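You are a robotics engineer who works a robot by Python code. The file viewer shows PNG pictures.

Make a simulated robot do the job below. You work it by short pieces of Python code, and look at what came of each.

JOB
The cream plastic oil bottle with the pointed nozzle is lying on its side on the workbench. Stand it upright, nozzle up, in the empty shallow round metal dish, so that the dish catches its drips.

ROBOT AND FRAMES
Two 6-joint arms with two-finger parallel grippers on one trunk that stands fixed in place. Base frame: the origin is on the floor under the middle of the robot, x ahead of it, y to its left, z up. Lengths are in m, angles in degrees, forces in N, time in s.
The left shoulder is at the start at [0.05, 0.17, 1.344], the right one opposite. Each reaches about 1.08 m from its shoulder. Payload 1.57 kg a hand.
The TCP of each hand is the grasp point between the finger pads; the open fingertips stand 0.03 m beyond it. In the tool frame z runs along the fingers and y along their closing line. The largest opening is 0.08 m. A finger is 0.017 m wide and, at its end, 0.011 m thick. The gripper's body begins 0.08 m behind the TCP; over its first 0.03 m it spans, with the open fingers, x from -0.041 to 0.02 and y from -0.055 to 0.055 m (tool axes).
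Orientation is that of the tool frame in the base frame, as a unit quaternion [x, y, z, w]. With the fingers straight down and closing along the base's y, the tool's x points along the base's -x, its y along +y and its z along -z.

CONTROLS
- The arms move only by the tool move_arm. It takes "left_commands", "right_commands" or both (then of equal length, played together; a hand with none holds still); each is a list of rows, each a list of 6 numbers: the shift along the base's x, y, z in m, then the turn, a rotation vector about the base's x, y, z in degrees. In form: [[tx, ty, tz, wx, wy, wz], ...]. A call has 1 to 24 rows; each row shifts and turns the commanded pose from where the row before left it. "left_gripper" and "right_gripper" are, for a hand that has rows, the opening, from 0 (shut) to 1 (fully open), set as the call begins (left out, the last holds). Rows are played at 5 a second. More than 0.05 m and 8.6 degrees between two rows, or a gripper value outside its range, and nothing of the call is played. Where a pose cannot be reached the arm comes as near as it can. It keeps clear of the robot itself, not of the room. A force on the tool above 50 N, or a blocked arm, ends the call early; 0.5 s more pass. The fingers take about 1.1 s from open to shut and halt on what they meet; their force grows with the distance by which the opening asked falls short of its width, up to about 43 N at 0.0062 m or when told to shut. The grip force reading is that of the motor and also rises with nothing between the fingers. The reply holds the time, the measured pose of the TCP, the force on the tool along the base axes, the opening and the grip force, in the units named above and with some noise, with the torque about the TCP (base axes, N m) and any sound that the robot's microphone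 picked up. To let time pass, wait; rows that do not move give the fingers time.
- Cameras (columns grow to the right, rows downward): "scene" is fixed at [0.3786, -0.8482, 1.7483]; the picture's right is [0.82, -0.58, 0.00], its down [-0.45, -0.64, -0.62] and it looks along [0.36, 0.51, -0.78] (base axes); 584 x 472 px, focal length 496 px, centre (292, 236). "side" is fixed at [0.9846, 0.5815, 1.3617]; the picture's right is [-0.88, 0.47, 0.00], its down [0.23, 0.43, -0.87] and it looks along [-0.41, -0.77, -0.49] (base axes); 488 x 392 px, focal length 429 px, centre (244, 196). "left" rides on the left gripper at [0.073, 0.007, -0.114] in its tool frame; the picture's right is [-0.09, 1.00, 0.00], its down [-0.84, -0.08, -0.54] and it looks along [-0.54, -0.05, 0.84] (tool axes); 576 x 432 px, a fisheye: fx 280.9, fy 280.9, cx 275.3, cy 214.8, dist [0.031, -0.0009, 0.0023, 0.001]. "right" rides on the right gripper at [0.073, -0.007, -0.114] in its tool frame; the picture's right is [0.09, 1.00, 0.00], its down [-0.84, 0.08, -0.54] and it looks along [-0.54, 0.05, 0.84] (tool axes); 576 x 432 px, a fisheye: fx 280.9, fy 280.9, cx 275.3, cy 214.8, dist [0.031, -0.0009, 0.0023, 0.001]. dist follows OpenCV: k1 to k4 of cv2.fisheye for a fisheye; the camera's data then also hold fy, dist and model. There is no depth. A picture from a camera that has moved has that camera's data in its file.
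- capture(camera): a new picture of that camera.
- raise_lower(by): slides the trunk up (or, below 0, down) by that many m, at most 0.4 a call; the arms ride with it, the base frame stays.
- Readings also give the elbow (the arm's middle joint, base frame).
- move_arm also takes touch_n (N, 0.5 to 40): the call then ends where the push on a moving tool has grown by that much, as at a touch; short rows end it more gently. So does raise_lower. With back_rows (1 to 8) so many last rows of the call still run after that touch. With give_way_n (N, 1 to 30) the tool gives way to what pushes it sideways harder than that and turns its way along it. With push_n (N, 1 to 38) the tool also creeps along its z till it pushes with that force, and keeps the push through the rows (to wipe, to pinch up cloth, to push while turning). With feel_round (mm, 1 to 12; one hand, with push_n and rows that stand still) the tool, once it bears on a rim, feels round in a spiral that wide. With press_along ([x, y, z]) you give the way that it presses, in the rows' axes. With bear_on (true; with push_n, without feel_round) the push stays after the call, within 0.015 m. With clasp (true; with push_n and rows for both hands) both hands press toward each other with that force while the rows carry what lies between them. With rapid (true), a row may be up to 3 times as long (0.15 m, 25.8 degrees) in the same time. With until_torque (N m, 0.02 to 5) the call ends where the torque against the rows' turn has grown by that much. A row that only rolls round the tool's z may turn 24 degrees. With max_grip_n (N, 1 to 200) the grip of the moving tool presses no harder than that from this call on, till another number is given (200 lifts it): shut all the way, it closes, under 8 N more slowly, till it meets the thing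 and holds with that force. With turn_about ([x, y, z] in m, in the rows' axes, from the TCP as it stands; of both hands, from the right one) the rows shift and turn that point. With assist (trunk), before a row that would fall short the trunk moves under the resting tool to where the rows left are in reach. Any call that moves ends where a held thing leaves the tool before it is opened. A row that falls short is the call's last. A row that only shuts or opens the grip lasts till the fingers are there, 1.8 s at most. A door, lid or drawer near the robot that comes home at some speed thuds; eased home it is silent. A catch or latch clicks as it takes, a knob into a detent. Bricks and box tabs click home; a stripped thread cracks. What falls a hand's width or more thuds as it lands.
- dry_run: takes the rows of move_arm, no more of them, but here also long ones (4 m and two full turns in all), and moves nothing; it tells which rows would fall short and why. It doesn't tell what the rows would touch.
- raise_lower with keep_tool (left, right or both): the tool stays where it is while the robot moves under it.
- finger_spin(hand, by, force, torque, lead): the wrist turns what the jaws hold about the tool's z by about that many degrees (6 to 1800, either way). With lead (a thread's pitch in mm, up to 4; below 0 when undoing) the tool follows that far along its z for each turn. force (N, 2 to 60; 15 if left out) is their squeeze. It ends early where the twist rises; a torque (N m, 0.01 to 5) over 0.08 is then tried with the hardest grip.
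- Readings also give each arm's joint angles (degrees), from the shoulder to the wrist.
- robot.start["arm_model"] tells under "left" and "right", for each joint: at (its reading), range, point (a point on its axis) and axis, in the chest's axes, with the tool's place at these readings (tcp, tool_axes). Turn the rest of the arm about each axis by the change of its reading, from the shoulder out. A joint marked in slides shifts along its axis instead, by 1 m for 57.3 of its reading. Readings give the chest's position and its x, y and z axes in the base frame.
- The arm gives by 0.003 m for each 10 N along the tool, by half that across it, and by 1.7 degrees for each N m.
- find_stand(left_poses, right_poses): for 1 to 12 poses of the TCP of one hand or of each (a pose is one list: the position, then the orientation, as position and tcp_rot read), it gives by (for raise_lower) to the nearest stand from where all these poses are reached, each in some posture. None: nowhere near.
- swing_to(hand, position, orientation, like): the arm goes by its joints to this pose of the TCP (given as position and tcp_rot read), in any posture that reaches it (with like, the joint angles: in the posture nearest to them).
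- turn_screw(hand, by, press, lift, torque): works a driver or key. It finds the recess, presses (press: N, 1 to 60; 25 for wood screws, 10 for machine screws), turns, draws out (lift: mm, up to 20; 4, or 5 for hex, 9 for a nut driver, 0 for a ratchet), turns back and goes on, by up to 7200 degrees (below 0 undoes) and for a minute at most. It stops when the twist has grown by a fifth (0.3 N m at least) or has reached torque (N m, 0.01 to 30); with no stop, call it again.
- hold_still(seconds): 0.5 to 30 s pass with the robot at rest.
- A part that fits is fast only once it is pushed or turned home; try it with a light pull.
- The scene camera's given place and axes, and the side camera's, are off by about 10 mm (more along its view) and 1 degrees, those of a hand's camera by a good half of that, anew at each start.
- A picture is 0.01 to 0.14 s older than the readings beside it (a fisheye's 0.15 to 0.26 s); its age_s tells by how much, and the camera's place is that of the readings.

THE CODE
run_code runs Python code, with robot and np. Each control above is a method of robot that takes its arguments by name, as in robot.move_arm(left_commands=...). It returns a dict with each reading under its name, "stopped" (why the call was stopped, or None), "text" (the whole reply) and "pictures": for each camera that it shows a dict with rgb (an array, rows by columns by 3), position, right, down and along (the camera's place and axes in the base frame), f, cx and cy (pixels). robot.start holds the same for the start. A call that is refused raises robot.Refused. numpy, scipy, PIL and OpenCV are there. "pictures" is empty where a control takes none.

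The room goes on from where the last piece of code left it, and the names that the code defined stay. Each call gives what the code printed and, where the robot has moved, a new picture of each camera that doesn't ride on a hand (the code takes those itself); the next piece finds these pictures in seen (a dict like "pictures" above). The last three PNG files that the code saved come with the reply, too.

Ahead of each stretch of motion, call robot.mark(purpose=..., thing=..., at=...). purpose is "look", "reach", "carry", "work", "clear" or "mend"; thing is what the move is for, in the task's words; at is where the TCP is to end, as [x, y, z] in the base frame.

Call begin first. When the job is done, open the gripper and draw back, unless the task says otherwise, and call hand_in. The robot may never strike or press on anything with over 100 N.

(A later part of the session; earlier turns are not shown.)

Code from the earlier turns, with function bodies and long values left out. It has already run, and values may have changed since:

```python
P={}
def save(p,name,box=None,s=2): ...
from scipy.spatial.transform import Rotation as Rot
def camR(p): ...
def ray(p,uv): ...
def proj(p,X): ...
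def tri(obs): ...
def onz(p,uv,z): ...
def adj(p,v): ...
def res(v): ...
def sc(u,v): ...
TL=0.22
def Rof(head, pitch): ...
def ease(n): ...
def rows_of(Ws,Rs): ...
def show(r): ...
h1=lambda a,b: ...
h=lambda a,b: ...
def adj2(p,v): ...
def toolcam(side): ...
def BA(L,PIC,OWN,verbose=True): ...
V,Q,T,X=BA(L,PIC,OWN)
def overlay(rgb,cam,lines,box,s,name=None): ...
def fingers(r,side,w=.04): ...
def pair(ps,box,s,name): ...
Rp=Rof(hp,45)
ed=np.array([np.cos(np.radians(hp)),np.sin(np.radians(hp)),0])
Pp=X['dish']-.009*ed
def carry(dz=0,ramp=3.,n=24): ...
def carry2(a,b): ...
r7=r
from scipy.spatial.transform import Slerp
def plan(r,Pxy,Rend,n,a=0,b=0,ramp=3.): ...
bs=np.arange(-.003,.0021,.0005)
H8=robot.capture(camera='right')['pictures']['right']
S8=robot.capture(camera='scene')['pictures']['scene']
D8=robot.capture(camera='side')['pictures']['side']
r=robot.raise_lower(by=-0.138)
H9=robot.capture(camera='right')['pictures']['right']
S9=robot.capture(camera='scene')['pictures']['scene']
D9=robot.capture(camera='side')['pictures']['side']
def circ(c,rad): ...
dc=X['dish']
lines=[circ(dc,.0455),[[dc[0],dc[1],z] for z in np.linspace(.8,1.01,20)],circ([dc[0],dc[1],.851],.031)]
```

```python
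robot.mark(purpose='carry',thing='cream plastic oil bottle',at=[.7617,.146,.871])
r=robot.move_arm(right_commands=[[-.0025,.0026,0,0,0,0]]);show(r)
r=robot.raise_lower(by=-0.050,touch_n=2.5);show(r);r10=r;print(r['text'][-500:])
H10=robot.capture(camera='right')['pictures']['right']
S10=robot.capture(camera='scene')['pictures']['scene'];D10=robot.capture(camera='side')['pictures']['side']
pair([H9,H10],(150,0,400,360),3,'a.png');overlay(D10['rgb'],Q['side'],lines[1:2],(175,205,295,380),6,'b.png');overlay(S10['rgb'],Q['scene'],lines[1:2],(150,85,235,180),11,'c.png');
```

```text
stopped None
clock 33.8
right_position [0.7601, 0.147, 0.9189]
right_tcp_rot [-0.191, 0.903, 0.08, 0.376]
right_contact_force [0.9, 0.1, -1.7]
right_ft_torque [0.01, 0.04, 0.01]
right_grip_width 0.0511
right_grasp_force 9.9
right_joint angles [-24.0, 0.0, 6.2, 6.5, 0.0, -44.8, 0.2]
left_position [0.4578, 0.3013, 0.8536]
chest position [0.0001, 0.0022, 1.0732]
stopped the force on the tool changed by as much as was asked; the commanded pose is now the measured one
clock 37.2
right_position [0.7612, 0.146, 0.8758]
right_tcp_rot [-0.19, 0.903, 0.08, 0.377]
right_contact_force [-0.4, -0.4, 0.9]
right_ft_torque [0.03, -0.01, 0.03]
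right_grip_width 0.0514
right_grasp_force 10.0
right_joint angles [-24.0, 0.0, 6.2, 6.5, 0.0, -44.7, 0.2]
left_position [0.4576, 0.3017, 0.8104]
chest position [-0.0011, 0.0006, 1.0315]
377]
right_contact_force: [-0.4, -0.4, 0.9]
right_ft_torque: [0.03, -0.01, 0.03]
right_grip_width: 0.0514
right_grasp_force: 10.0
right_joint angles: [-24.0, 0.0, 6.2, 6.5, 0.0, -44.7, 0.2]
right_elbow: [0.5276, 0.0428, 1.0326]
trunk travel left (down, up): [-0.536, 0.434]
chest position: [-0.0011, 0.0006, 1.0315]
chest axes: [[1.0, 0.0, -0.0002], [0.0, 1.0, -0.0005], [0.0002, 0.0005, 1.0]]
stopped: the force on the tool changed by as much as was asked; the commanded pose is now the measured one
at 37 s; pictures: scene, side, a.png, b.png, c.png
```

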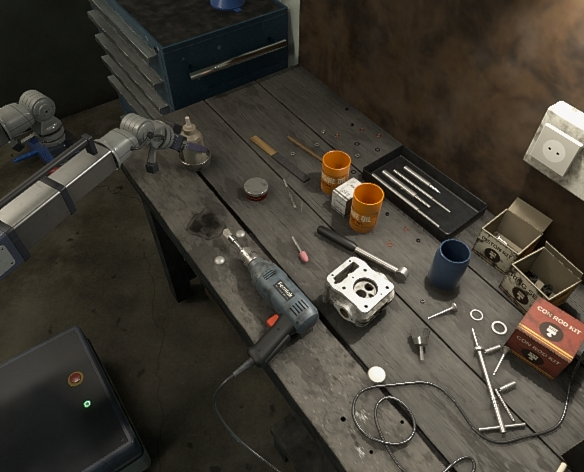

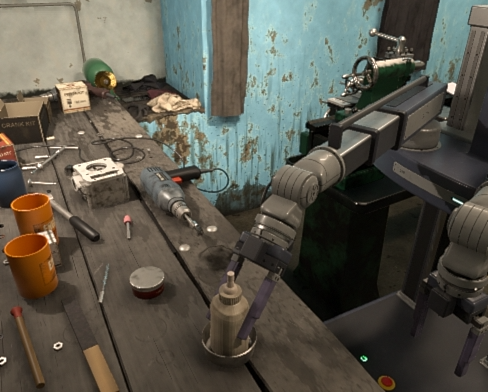

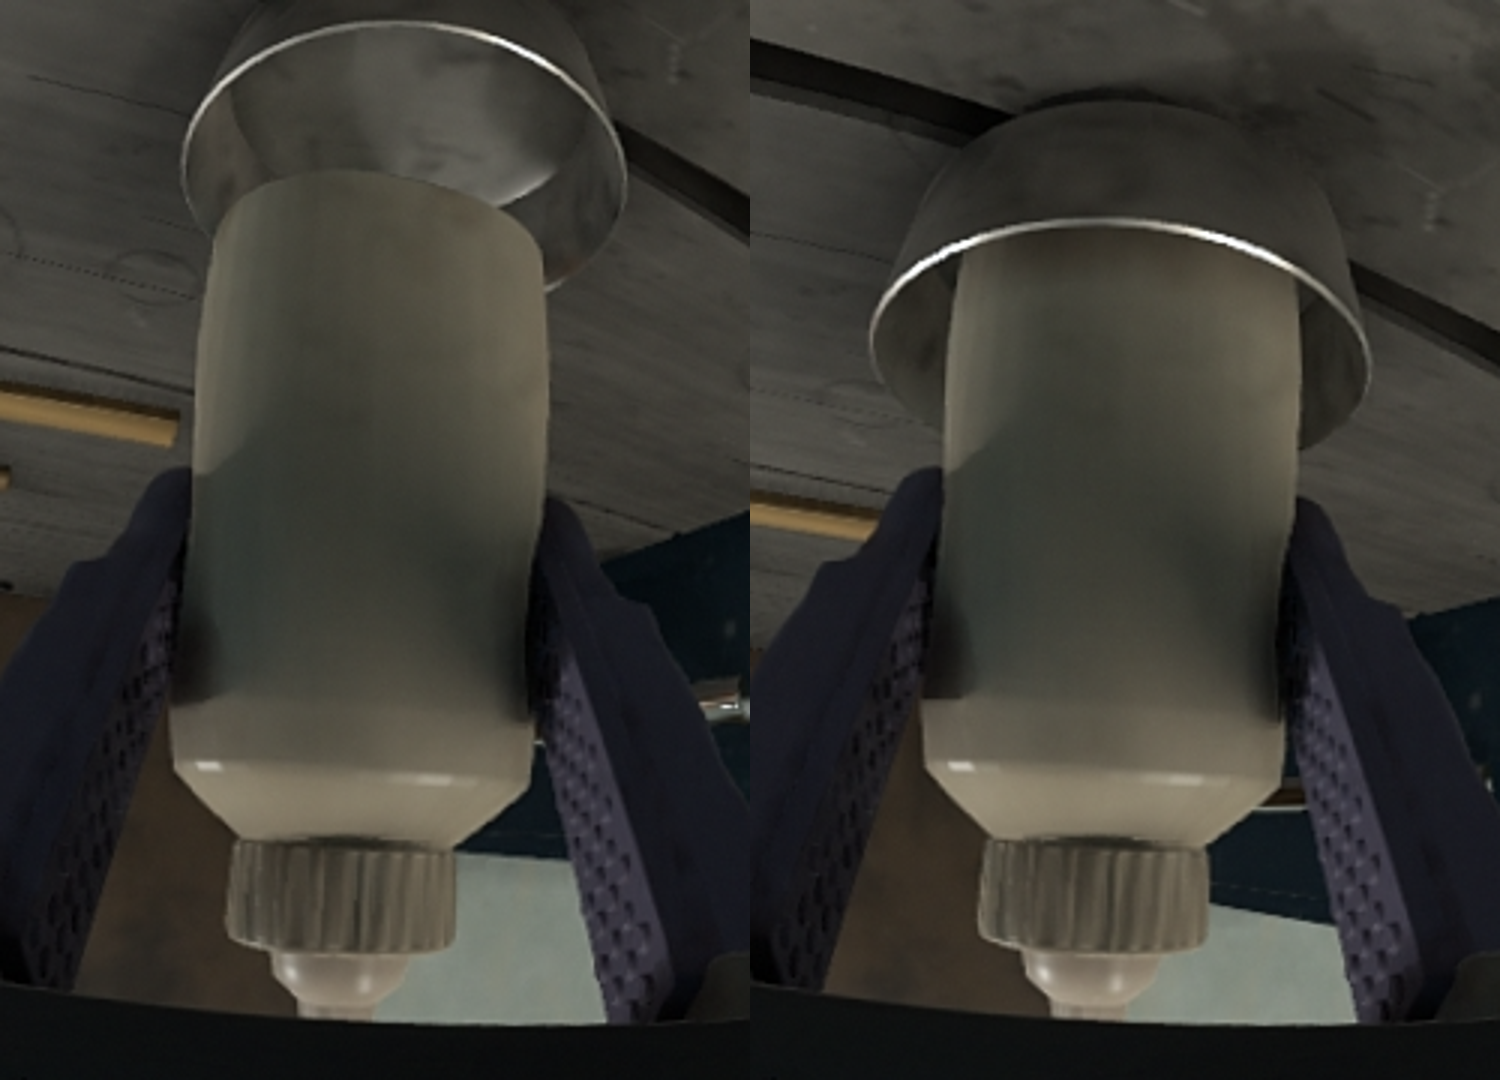

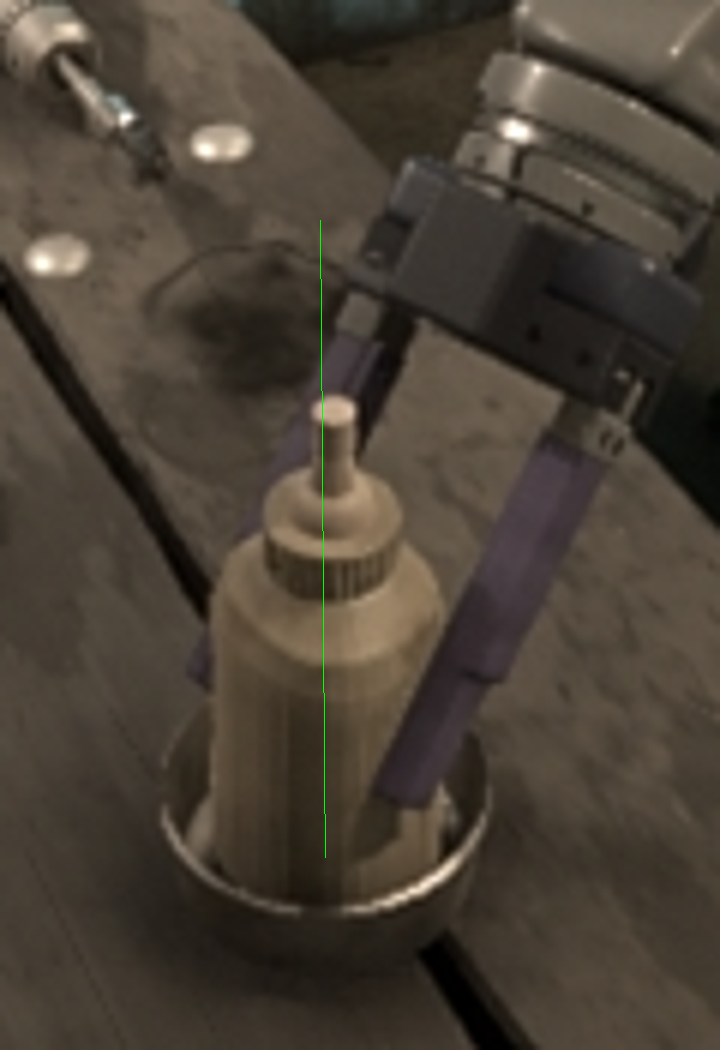

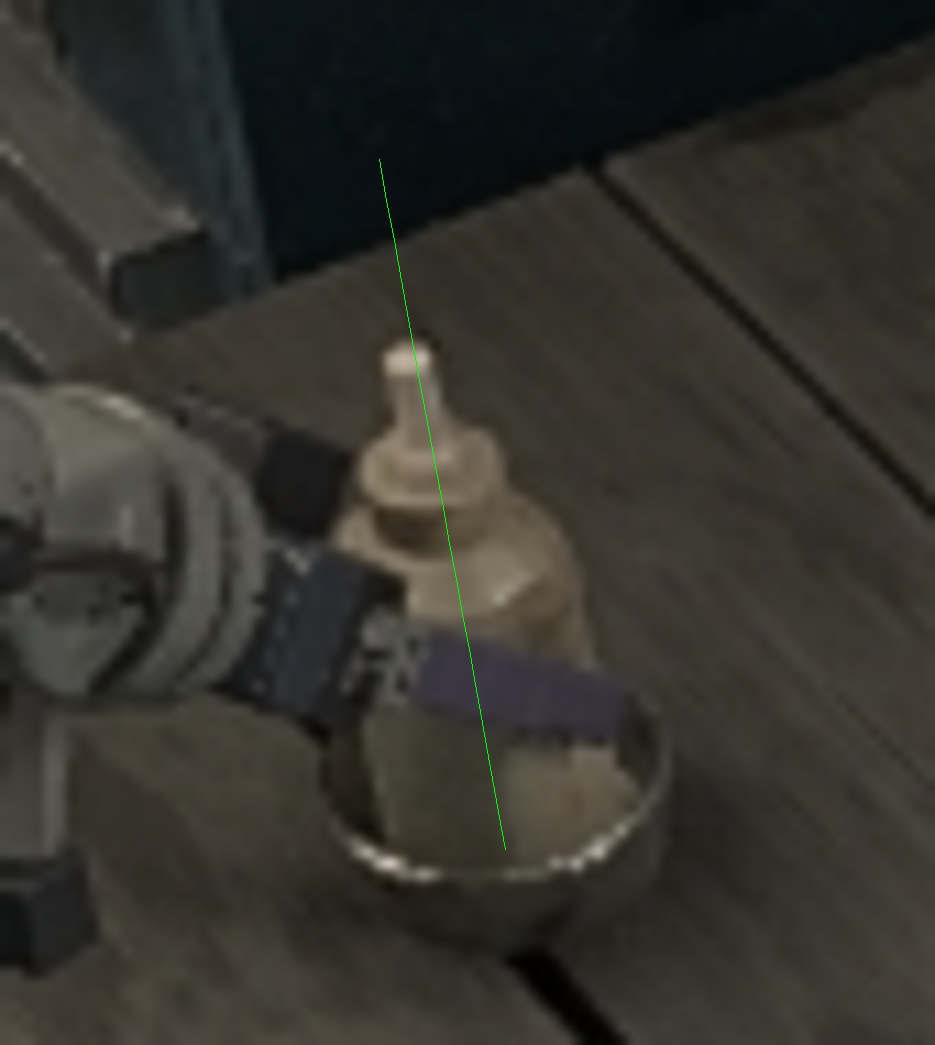

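```python
e=ease(8);back=[list(map(float,np.r_[-ed*.15*d,0,0,0])) for d in np.diff(e)]
d=robot.dry_run(right_commands=back)['text'];print(d)
robot.mark(purpose='clear',thing='cream plastic oil bottle',at=(np.array(r10['right_position'])-ed*.15).tolist())
r=robot.move_arm(right_commands=[[0]*6],right_gripper=1.0);show(r)
if 'every row' in d and r['right_grip_width']>.076:
    r=robot.move_arm(right_commands=back);show(r);print(r['text'][-400:])
H11=robot.capture(camera='right')['pictures']['right']
S11=robot.capture(camera='scene')['pictures']['scene'];D11=robot.capture(camera='side')['pictures']['side']
save(H11,'a.png');overlay(D11['rgb'],Q['side'],lines[1:2],(175,205,295,380),6,'b.png');overlay(S11['rgb'],Q['scene'],lines[1:2],(150,85,235,180),11,'c.png');
```

```text
every row is in reach
stopped None
clock 37.9
right_position [0.7608, 0.1457, 0.8757]
right_tcp_rot [-0.191, 0.903, 0.081, 0.377]
right_contact_force [0.6, -0.4, -0.5]
right_ft_torque [0.02, 0.0, 0.01]
right_grip_width 0.0798
right_grasp_force 0.2
right_joint angles [-24.0, 0.0, 6.1, 6.5, -0.1, -44.6, 0.2]
left_position [0.4574, 0.3013, 0.8103]
chest position [-0.001, 0.0006, 1.0315]
stopped None
clock 39.9
right_position [0.6235, 0.0851, 0.877]
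right_tcp_rot [-0.191, 0.903, 0.081, 0.377]
right_contact_force [0.0, -0.5, -0.8]
right_ft_torque [-0.04, 0.01, -0.01]
right_grip_width 0.0798
right_grasp_force 0.1
right_joint angles [-24.0, 0.0, 1.9, 2.2, -0.1, -44.7, 0.3]
left_position [0.4572, 0.3012, 0.8104]
chest position [-0.0012, 0.0005, 1.0315]
 [-0.04, 0.01, -0.01]
right_grip_width: 0.0798
right_grasp_force: 0.1
right_joint angles: [-24.0, 0.0, 1.9, 2.2, -0.1, -44.7, 0.3]
right_elbow: [0.3896, -0.0207, 1.0307]
right joints allow a turn about the tool's z of: [170.0, -170.0]
trunk travel left (down, up): [-0.536, 0.434]
chest position: [-0.0012, 0.0005, 1.0315]
chest axes: [[1.0, 0.0, -0.0001], [0.0, 1.0, -0.0004], [0.0001, 0.0004, 1.0]]
at 40 s; pictures: scene, side, a.png, b.png, c.png
```

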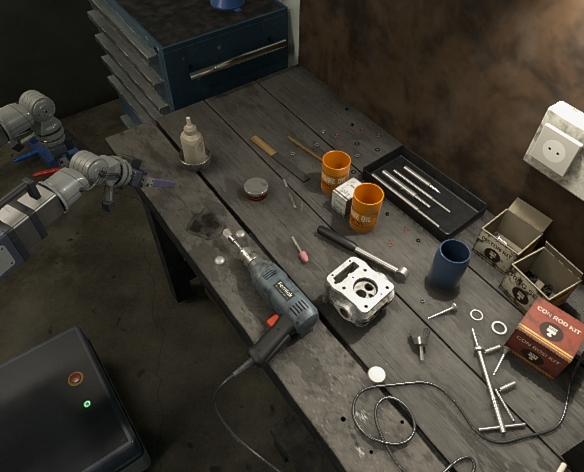

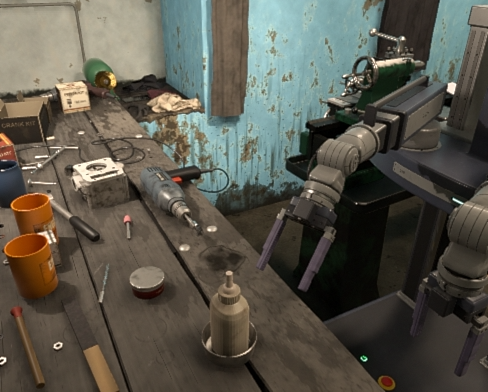

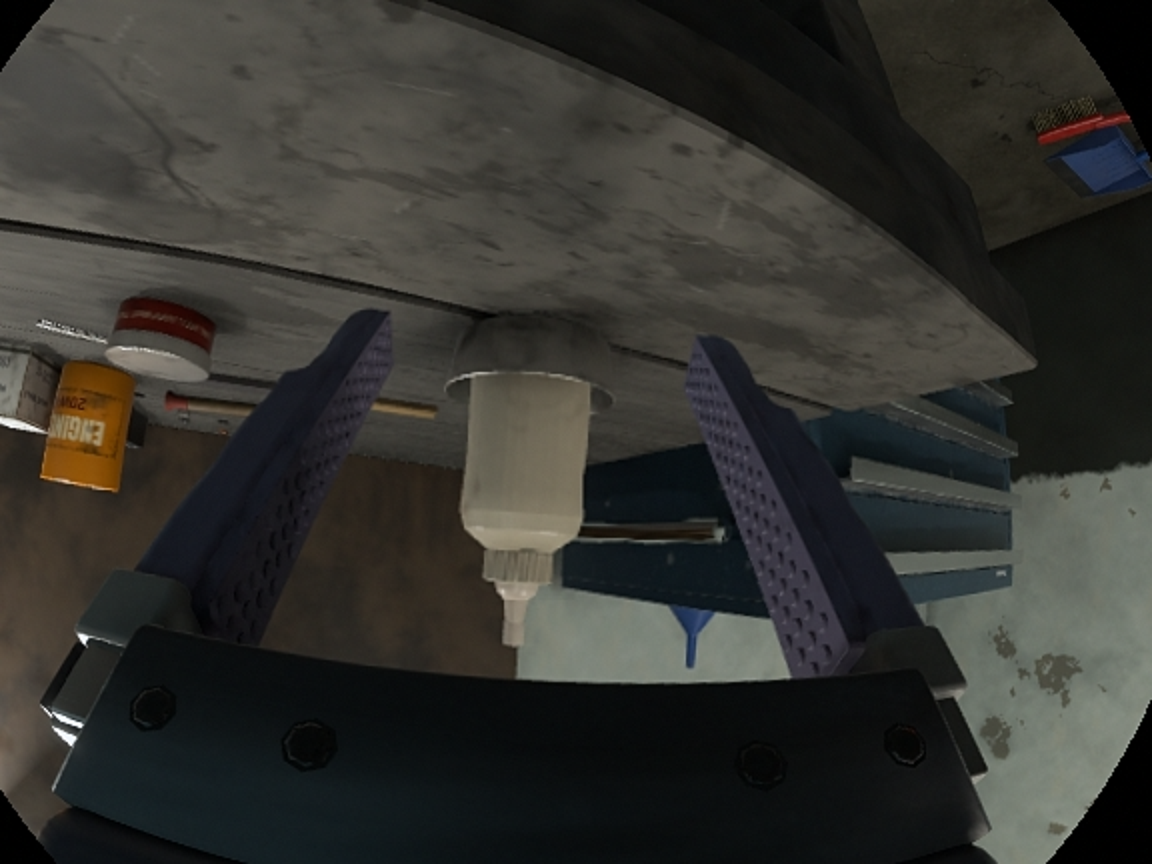

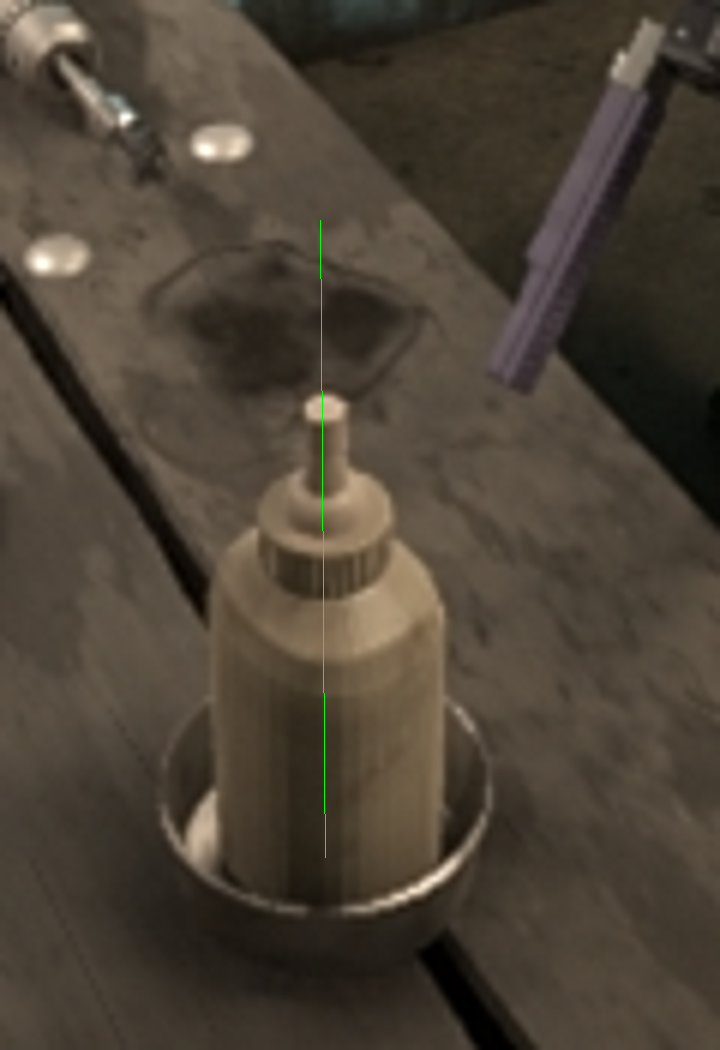

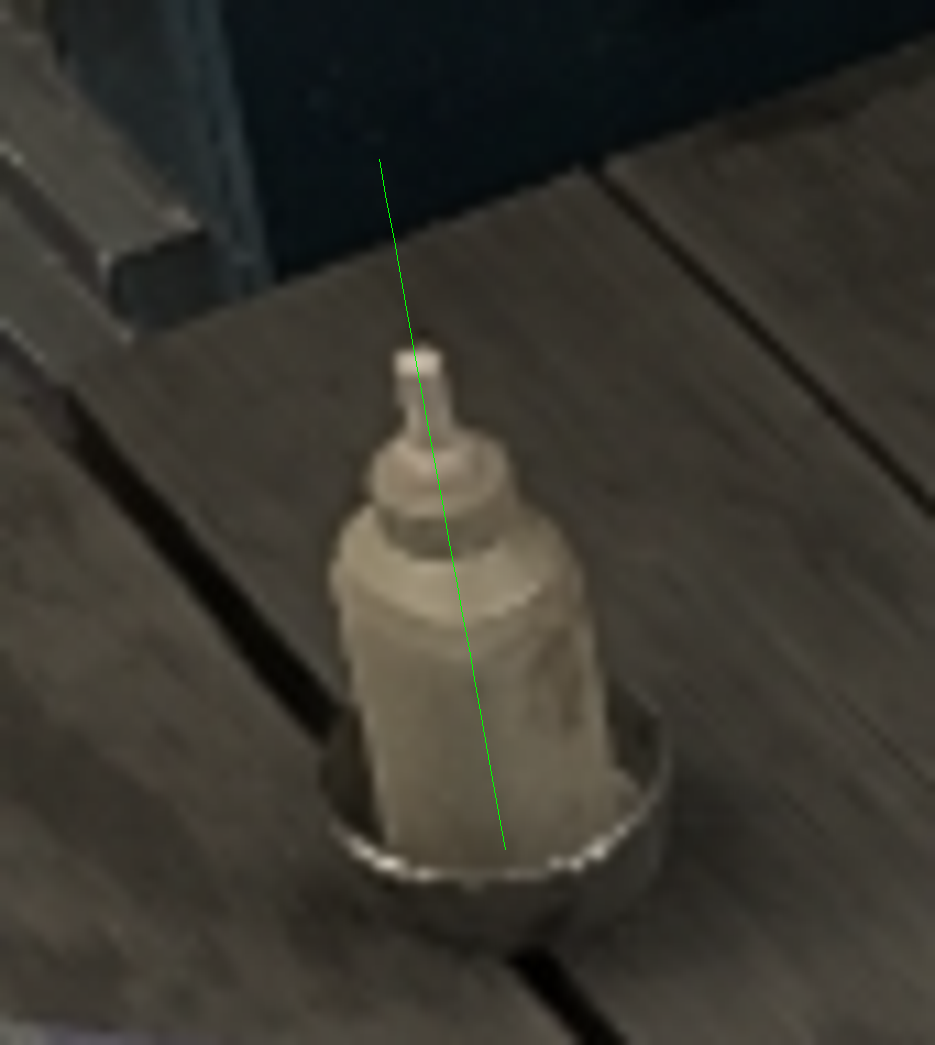

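```python
r=robot.hold_still(seconds=3)
H12=robot.capture(camera='right')['pictures']['right']
S12=robot.capture(camera='scene')['pictures']['scene'];D12=robot.capture(camera='side')['pictures']['side']
pair([H11,H12],(205,145,325,335),5,'a.png');pair([D11,D12],(190,260,270,380),8,'b.png');pair([P['scene'],S12],(130,80,584,472),1.8,'c.png')
```

```text
at 43 s; pictures: scene, side, a.png, b.png, c.png
```

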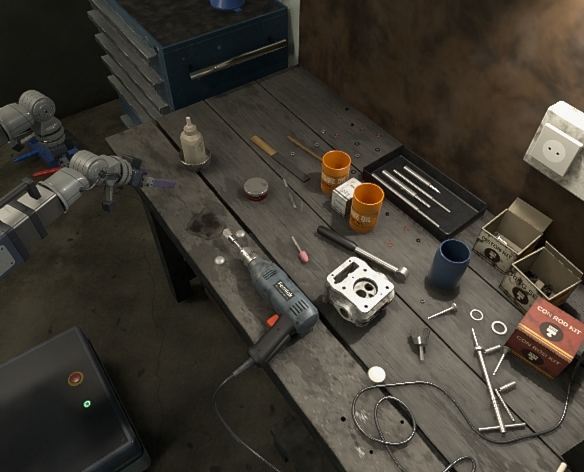

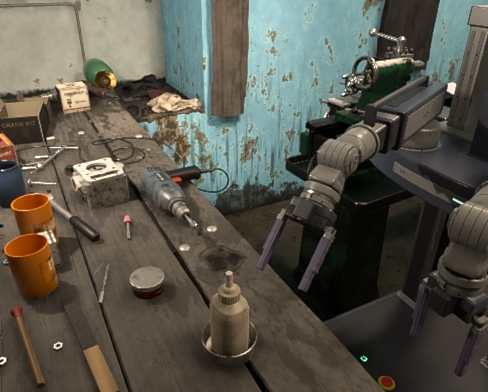

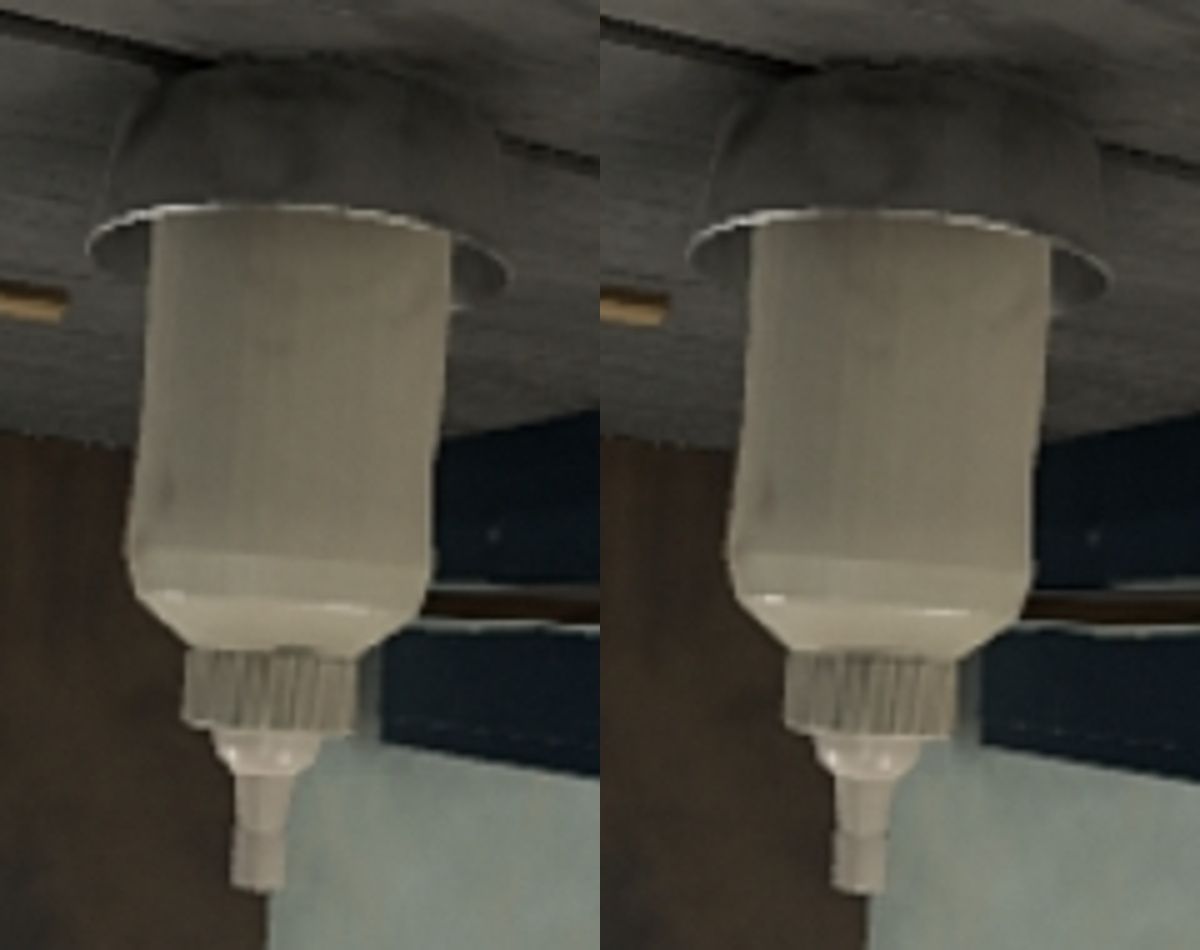

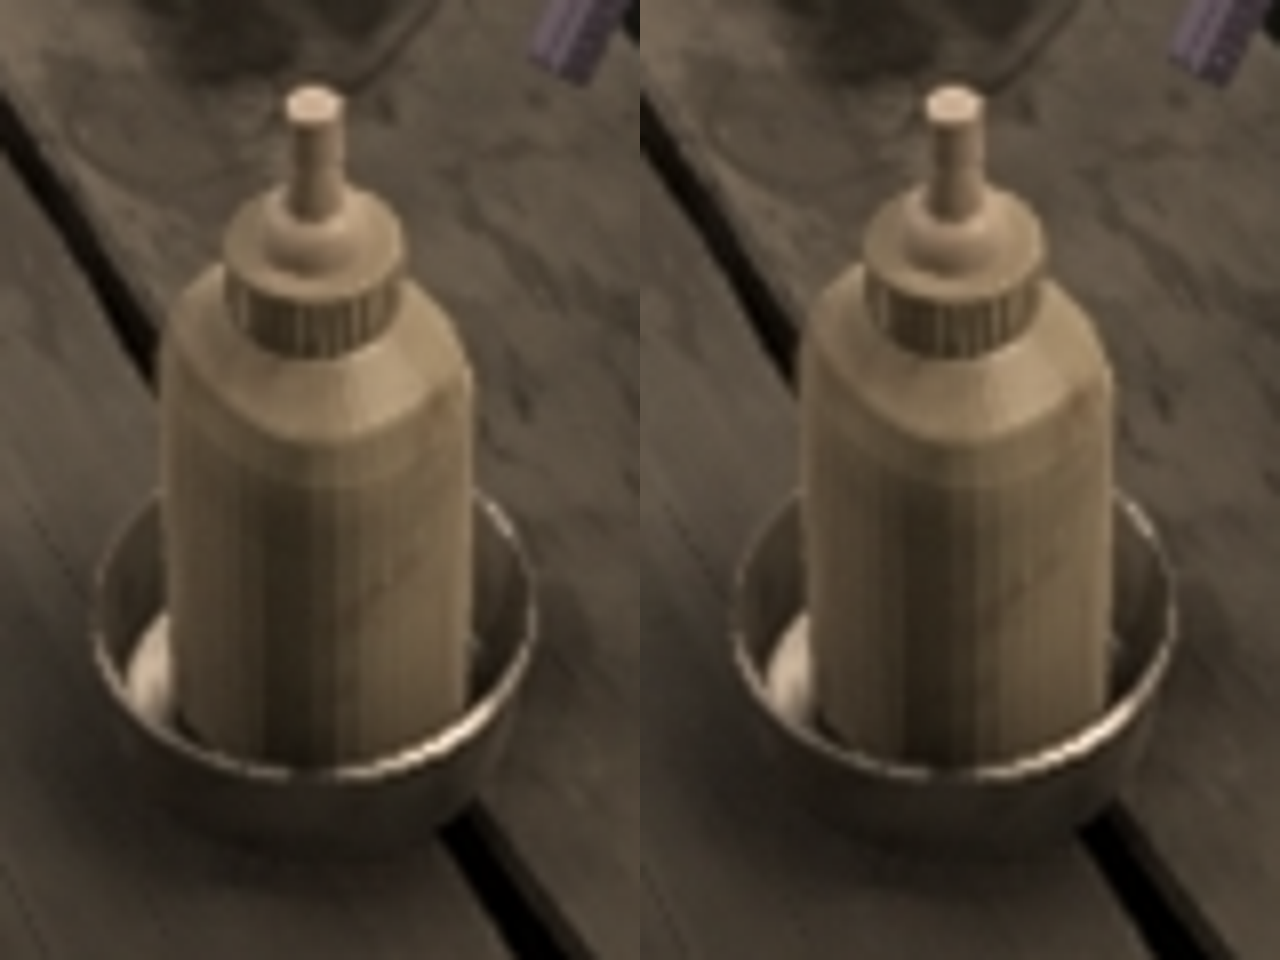

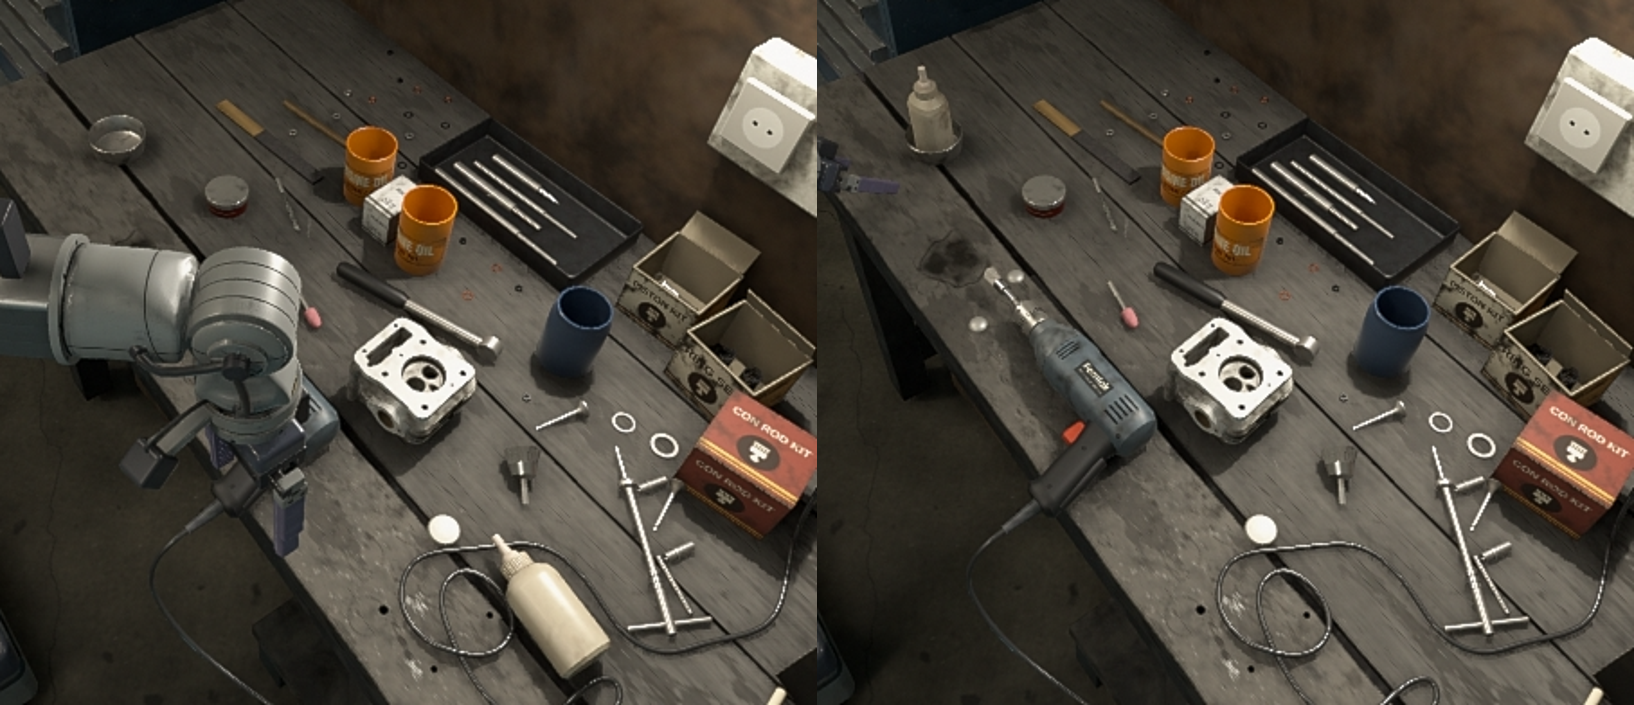

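Request:
hand_in()

```text
Handed in.
```

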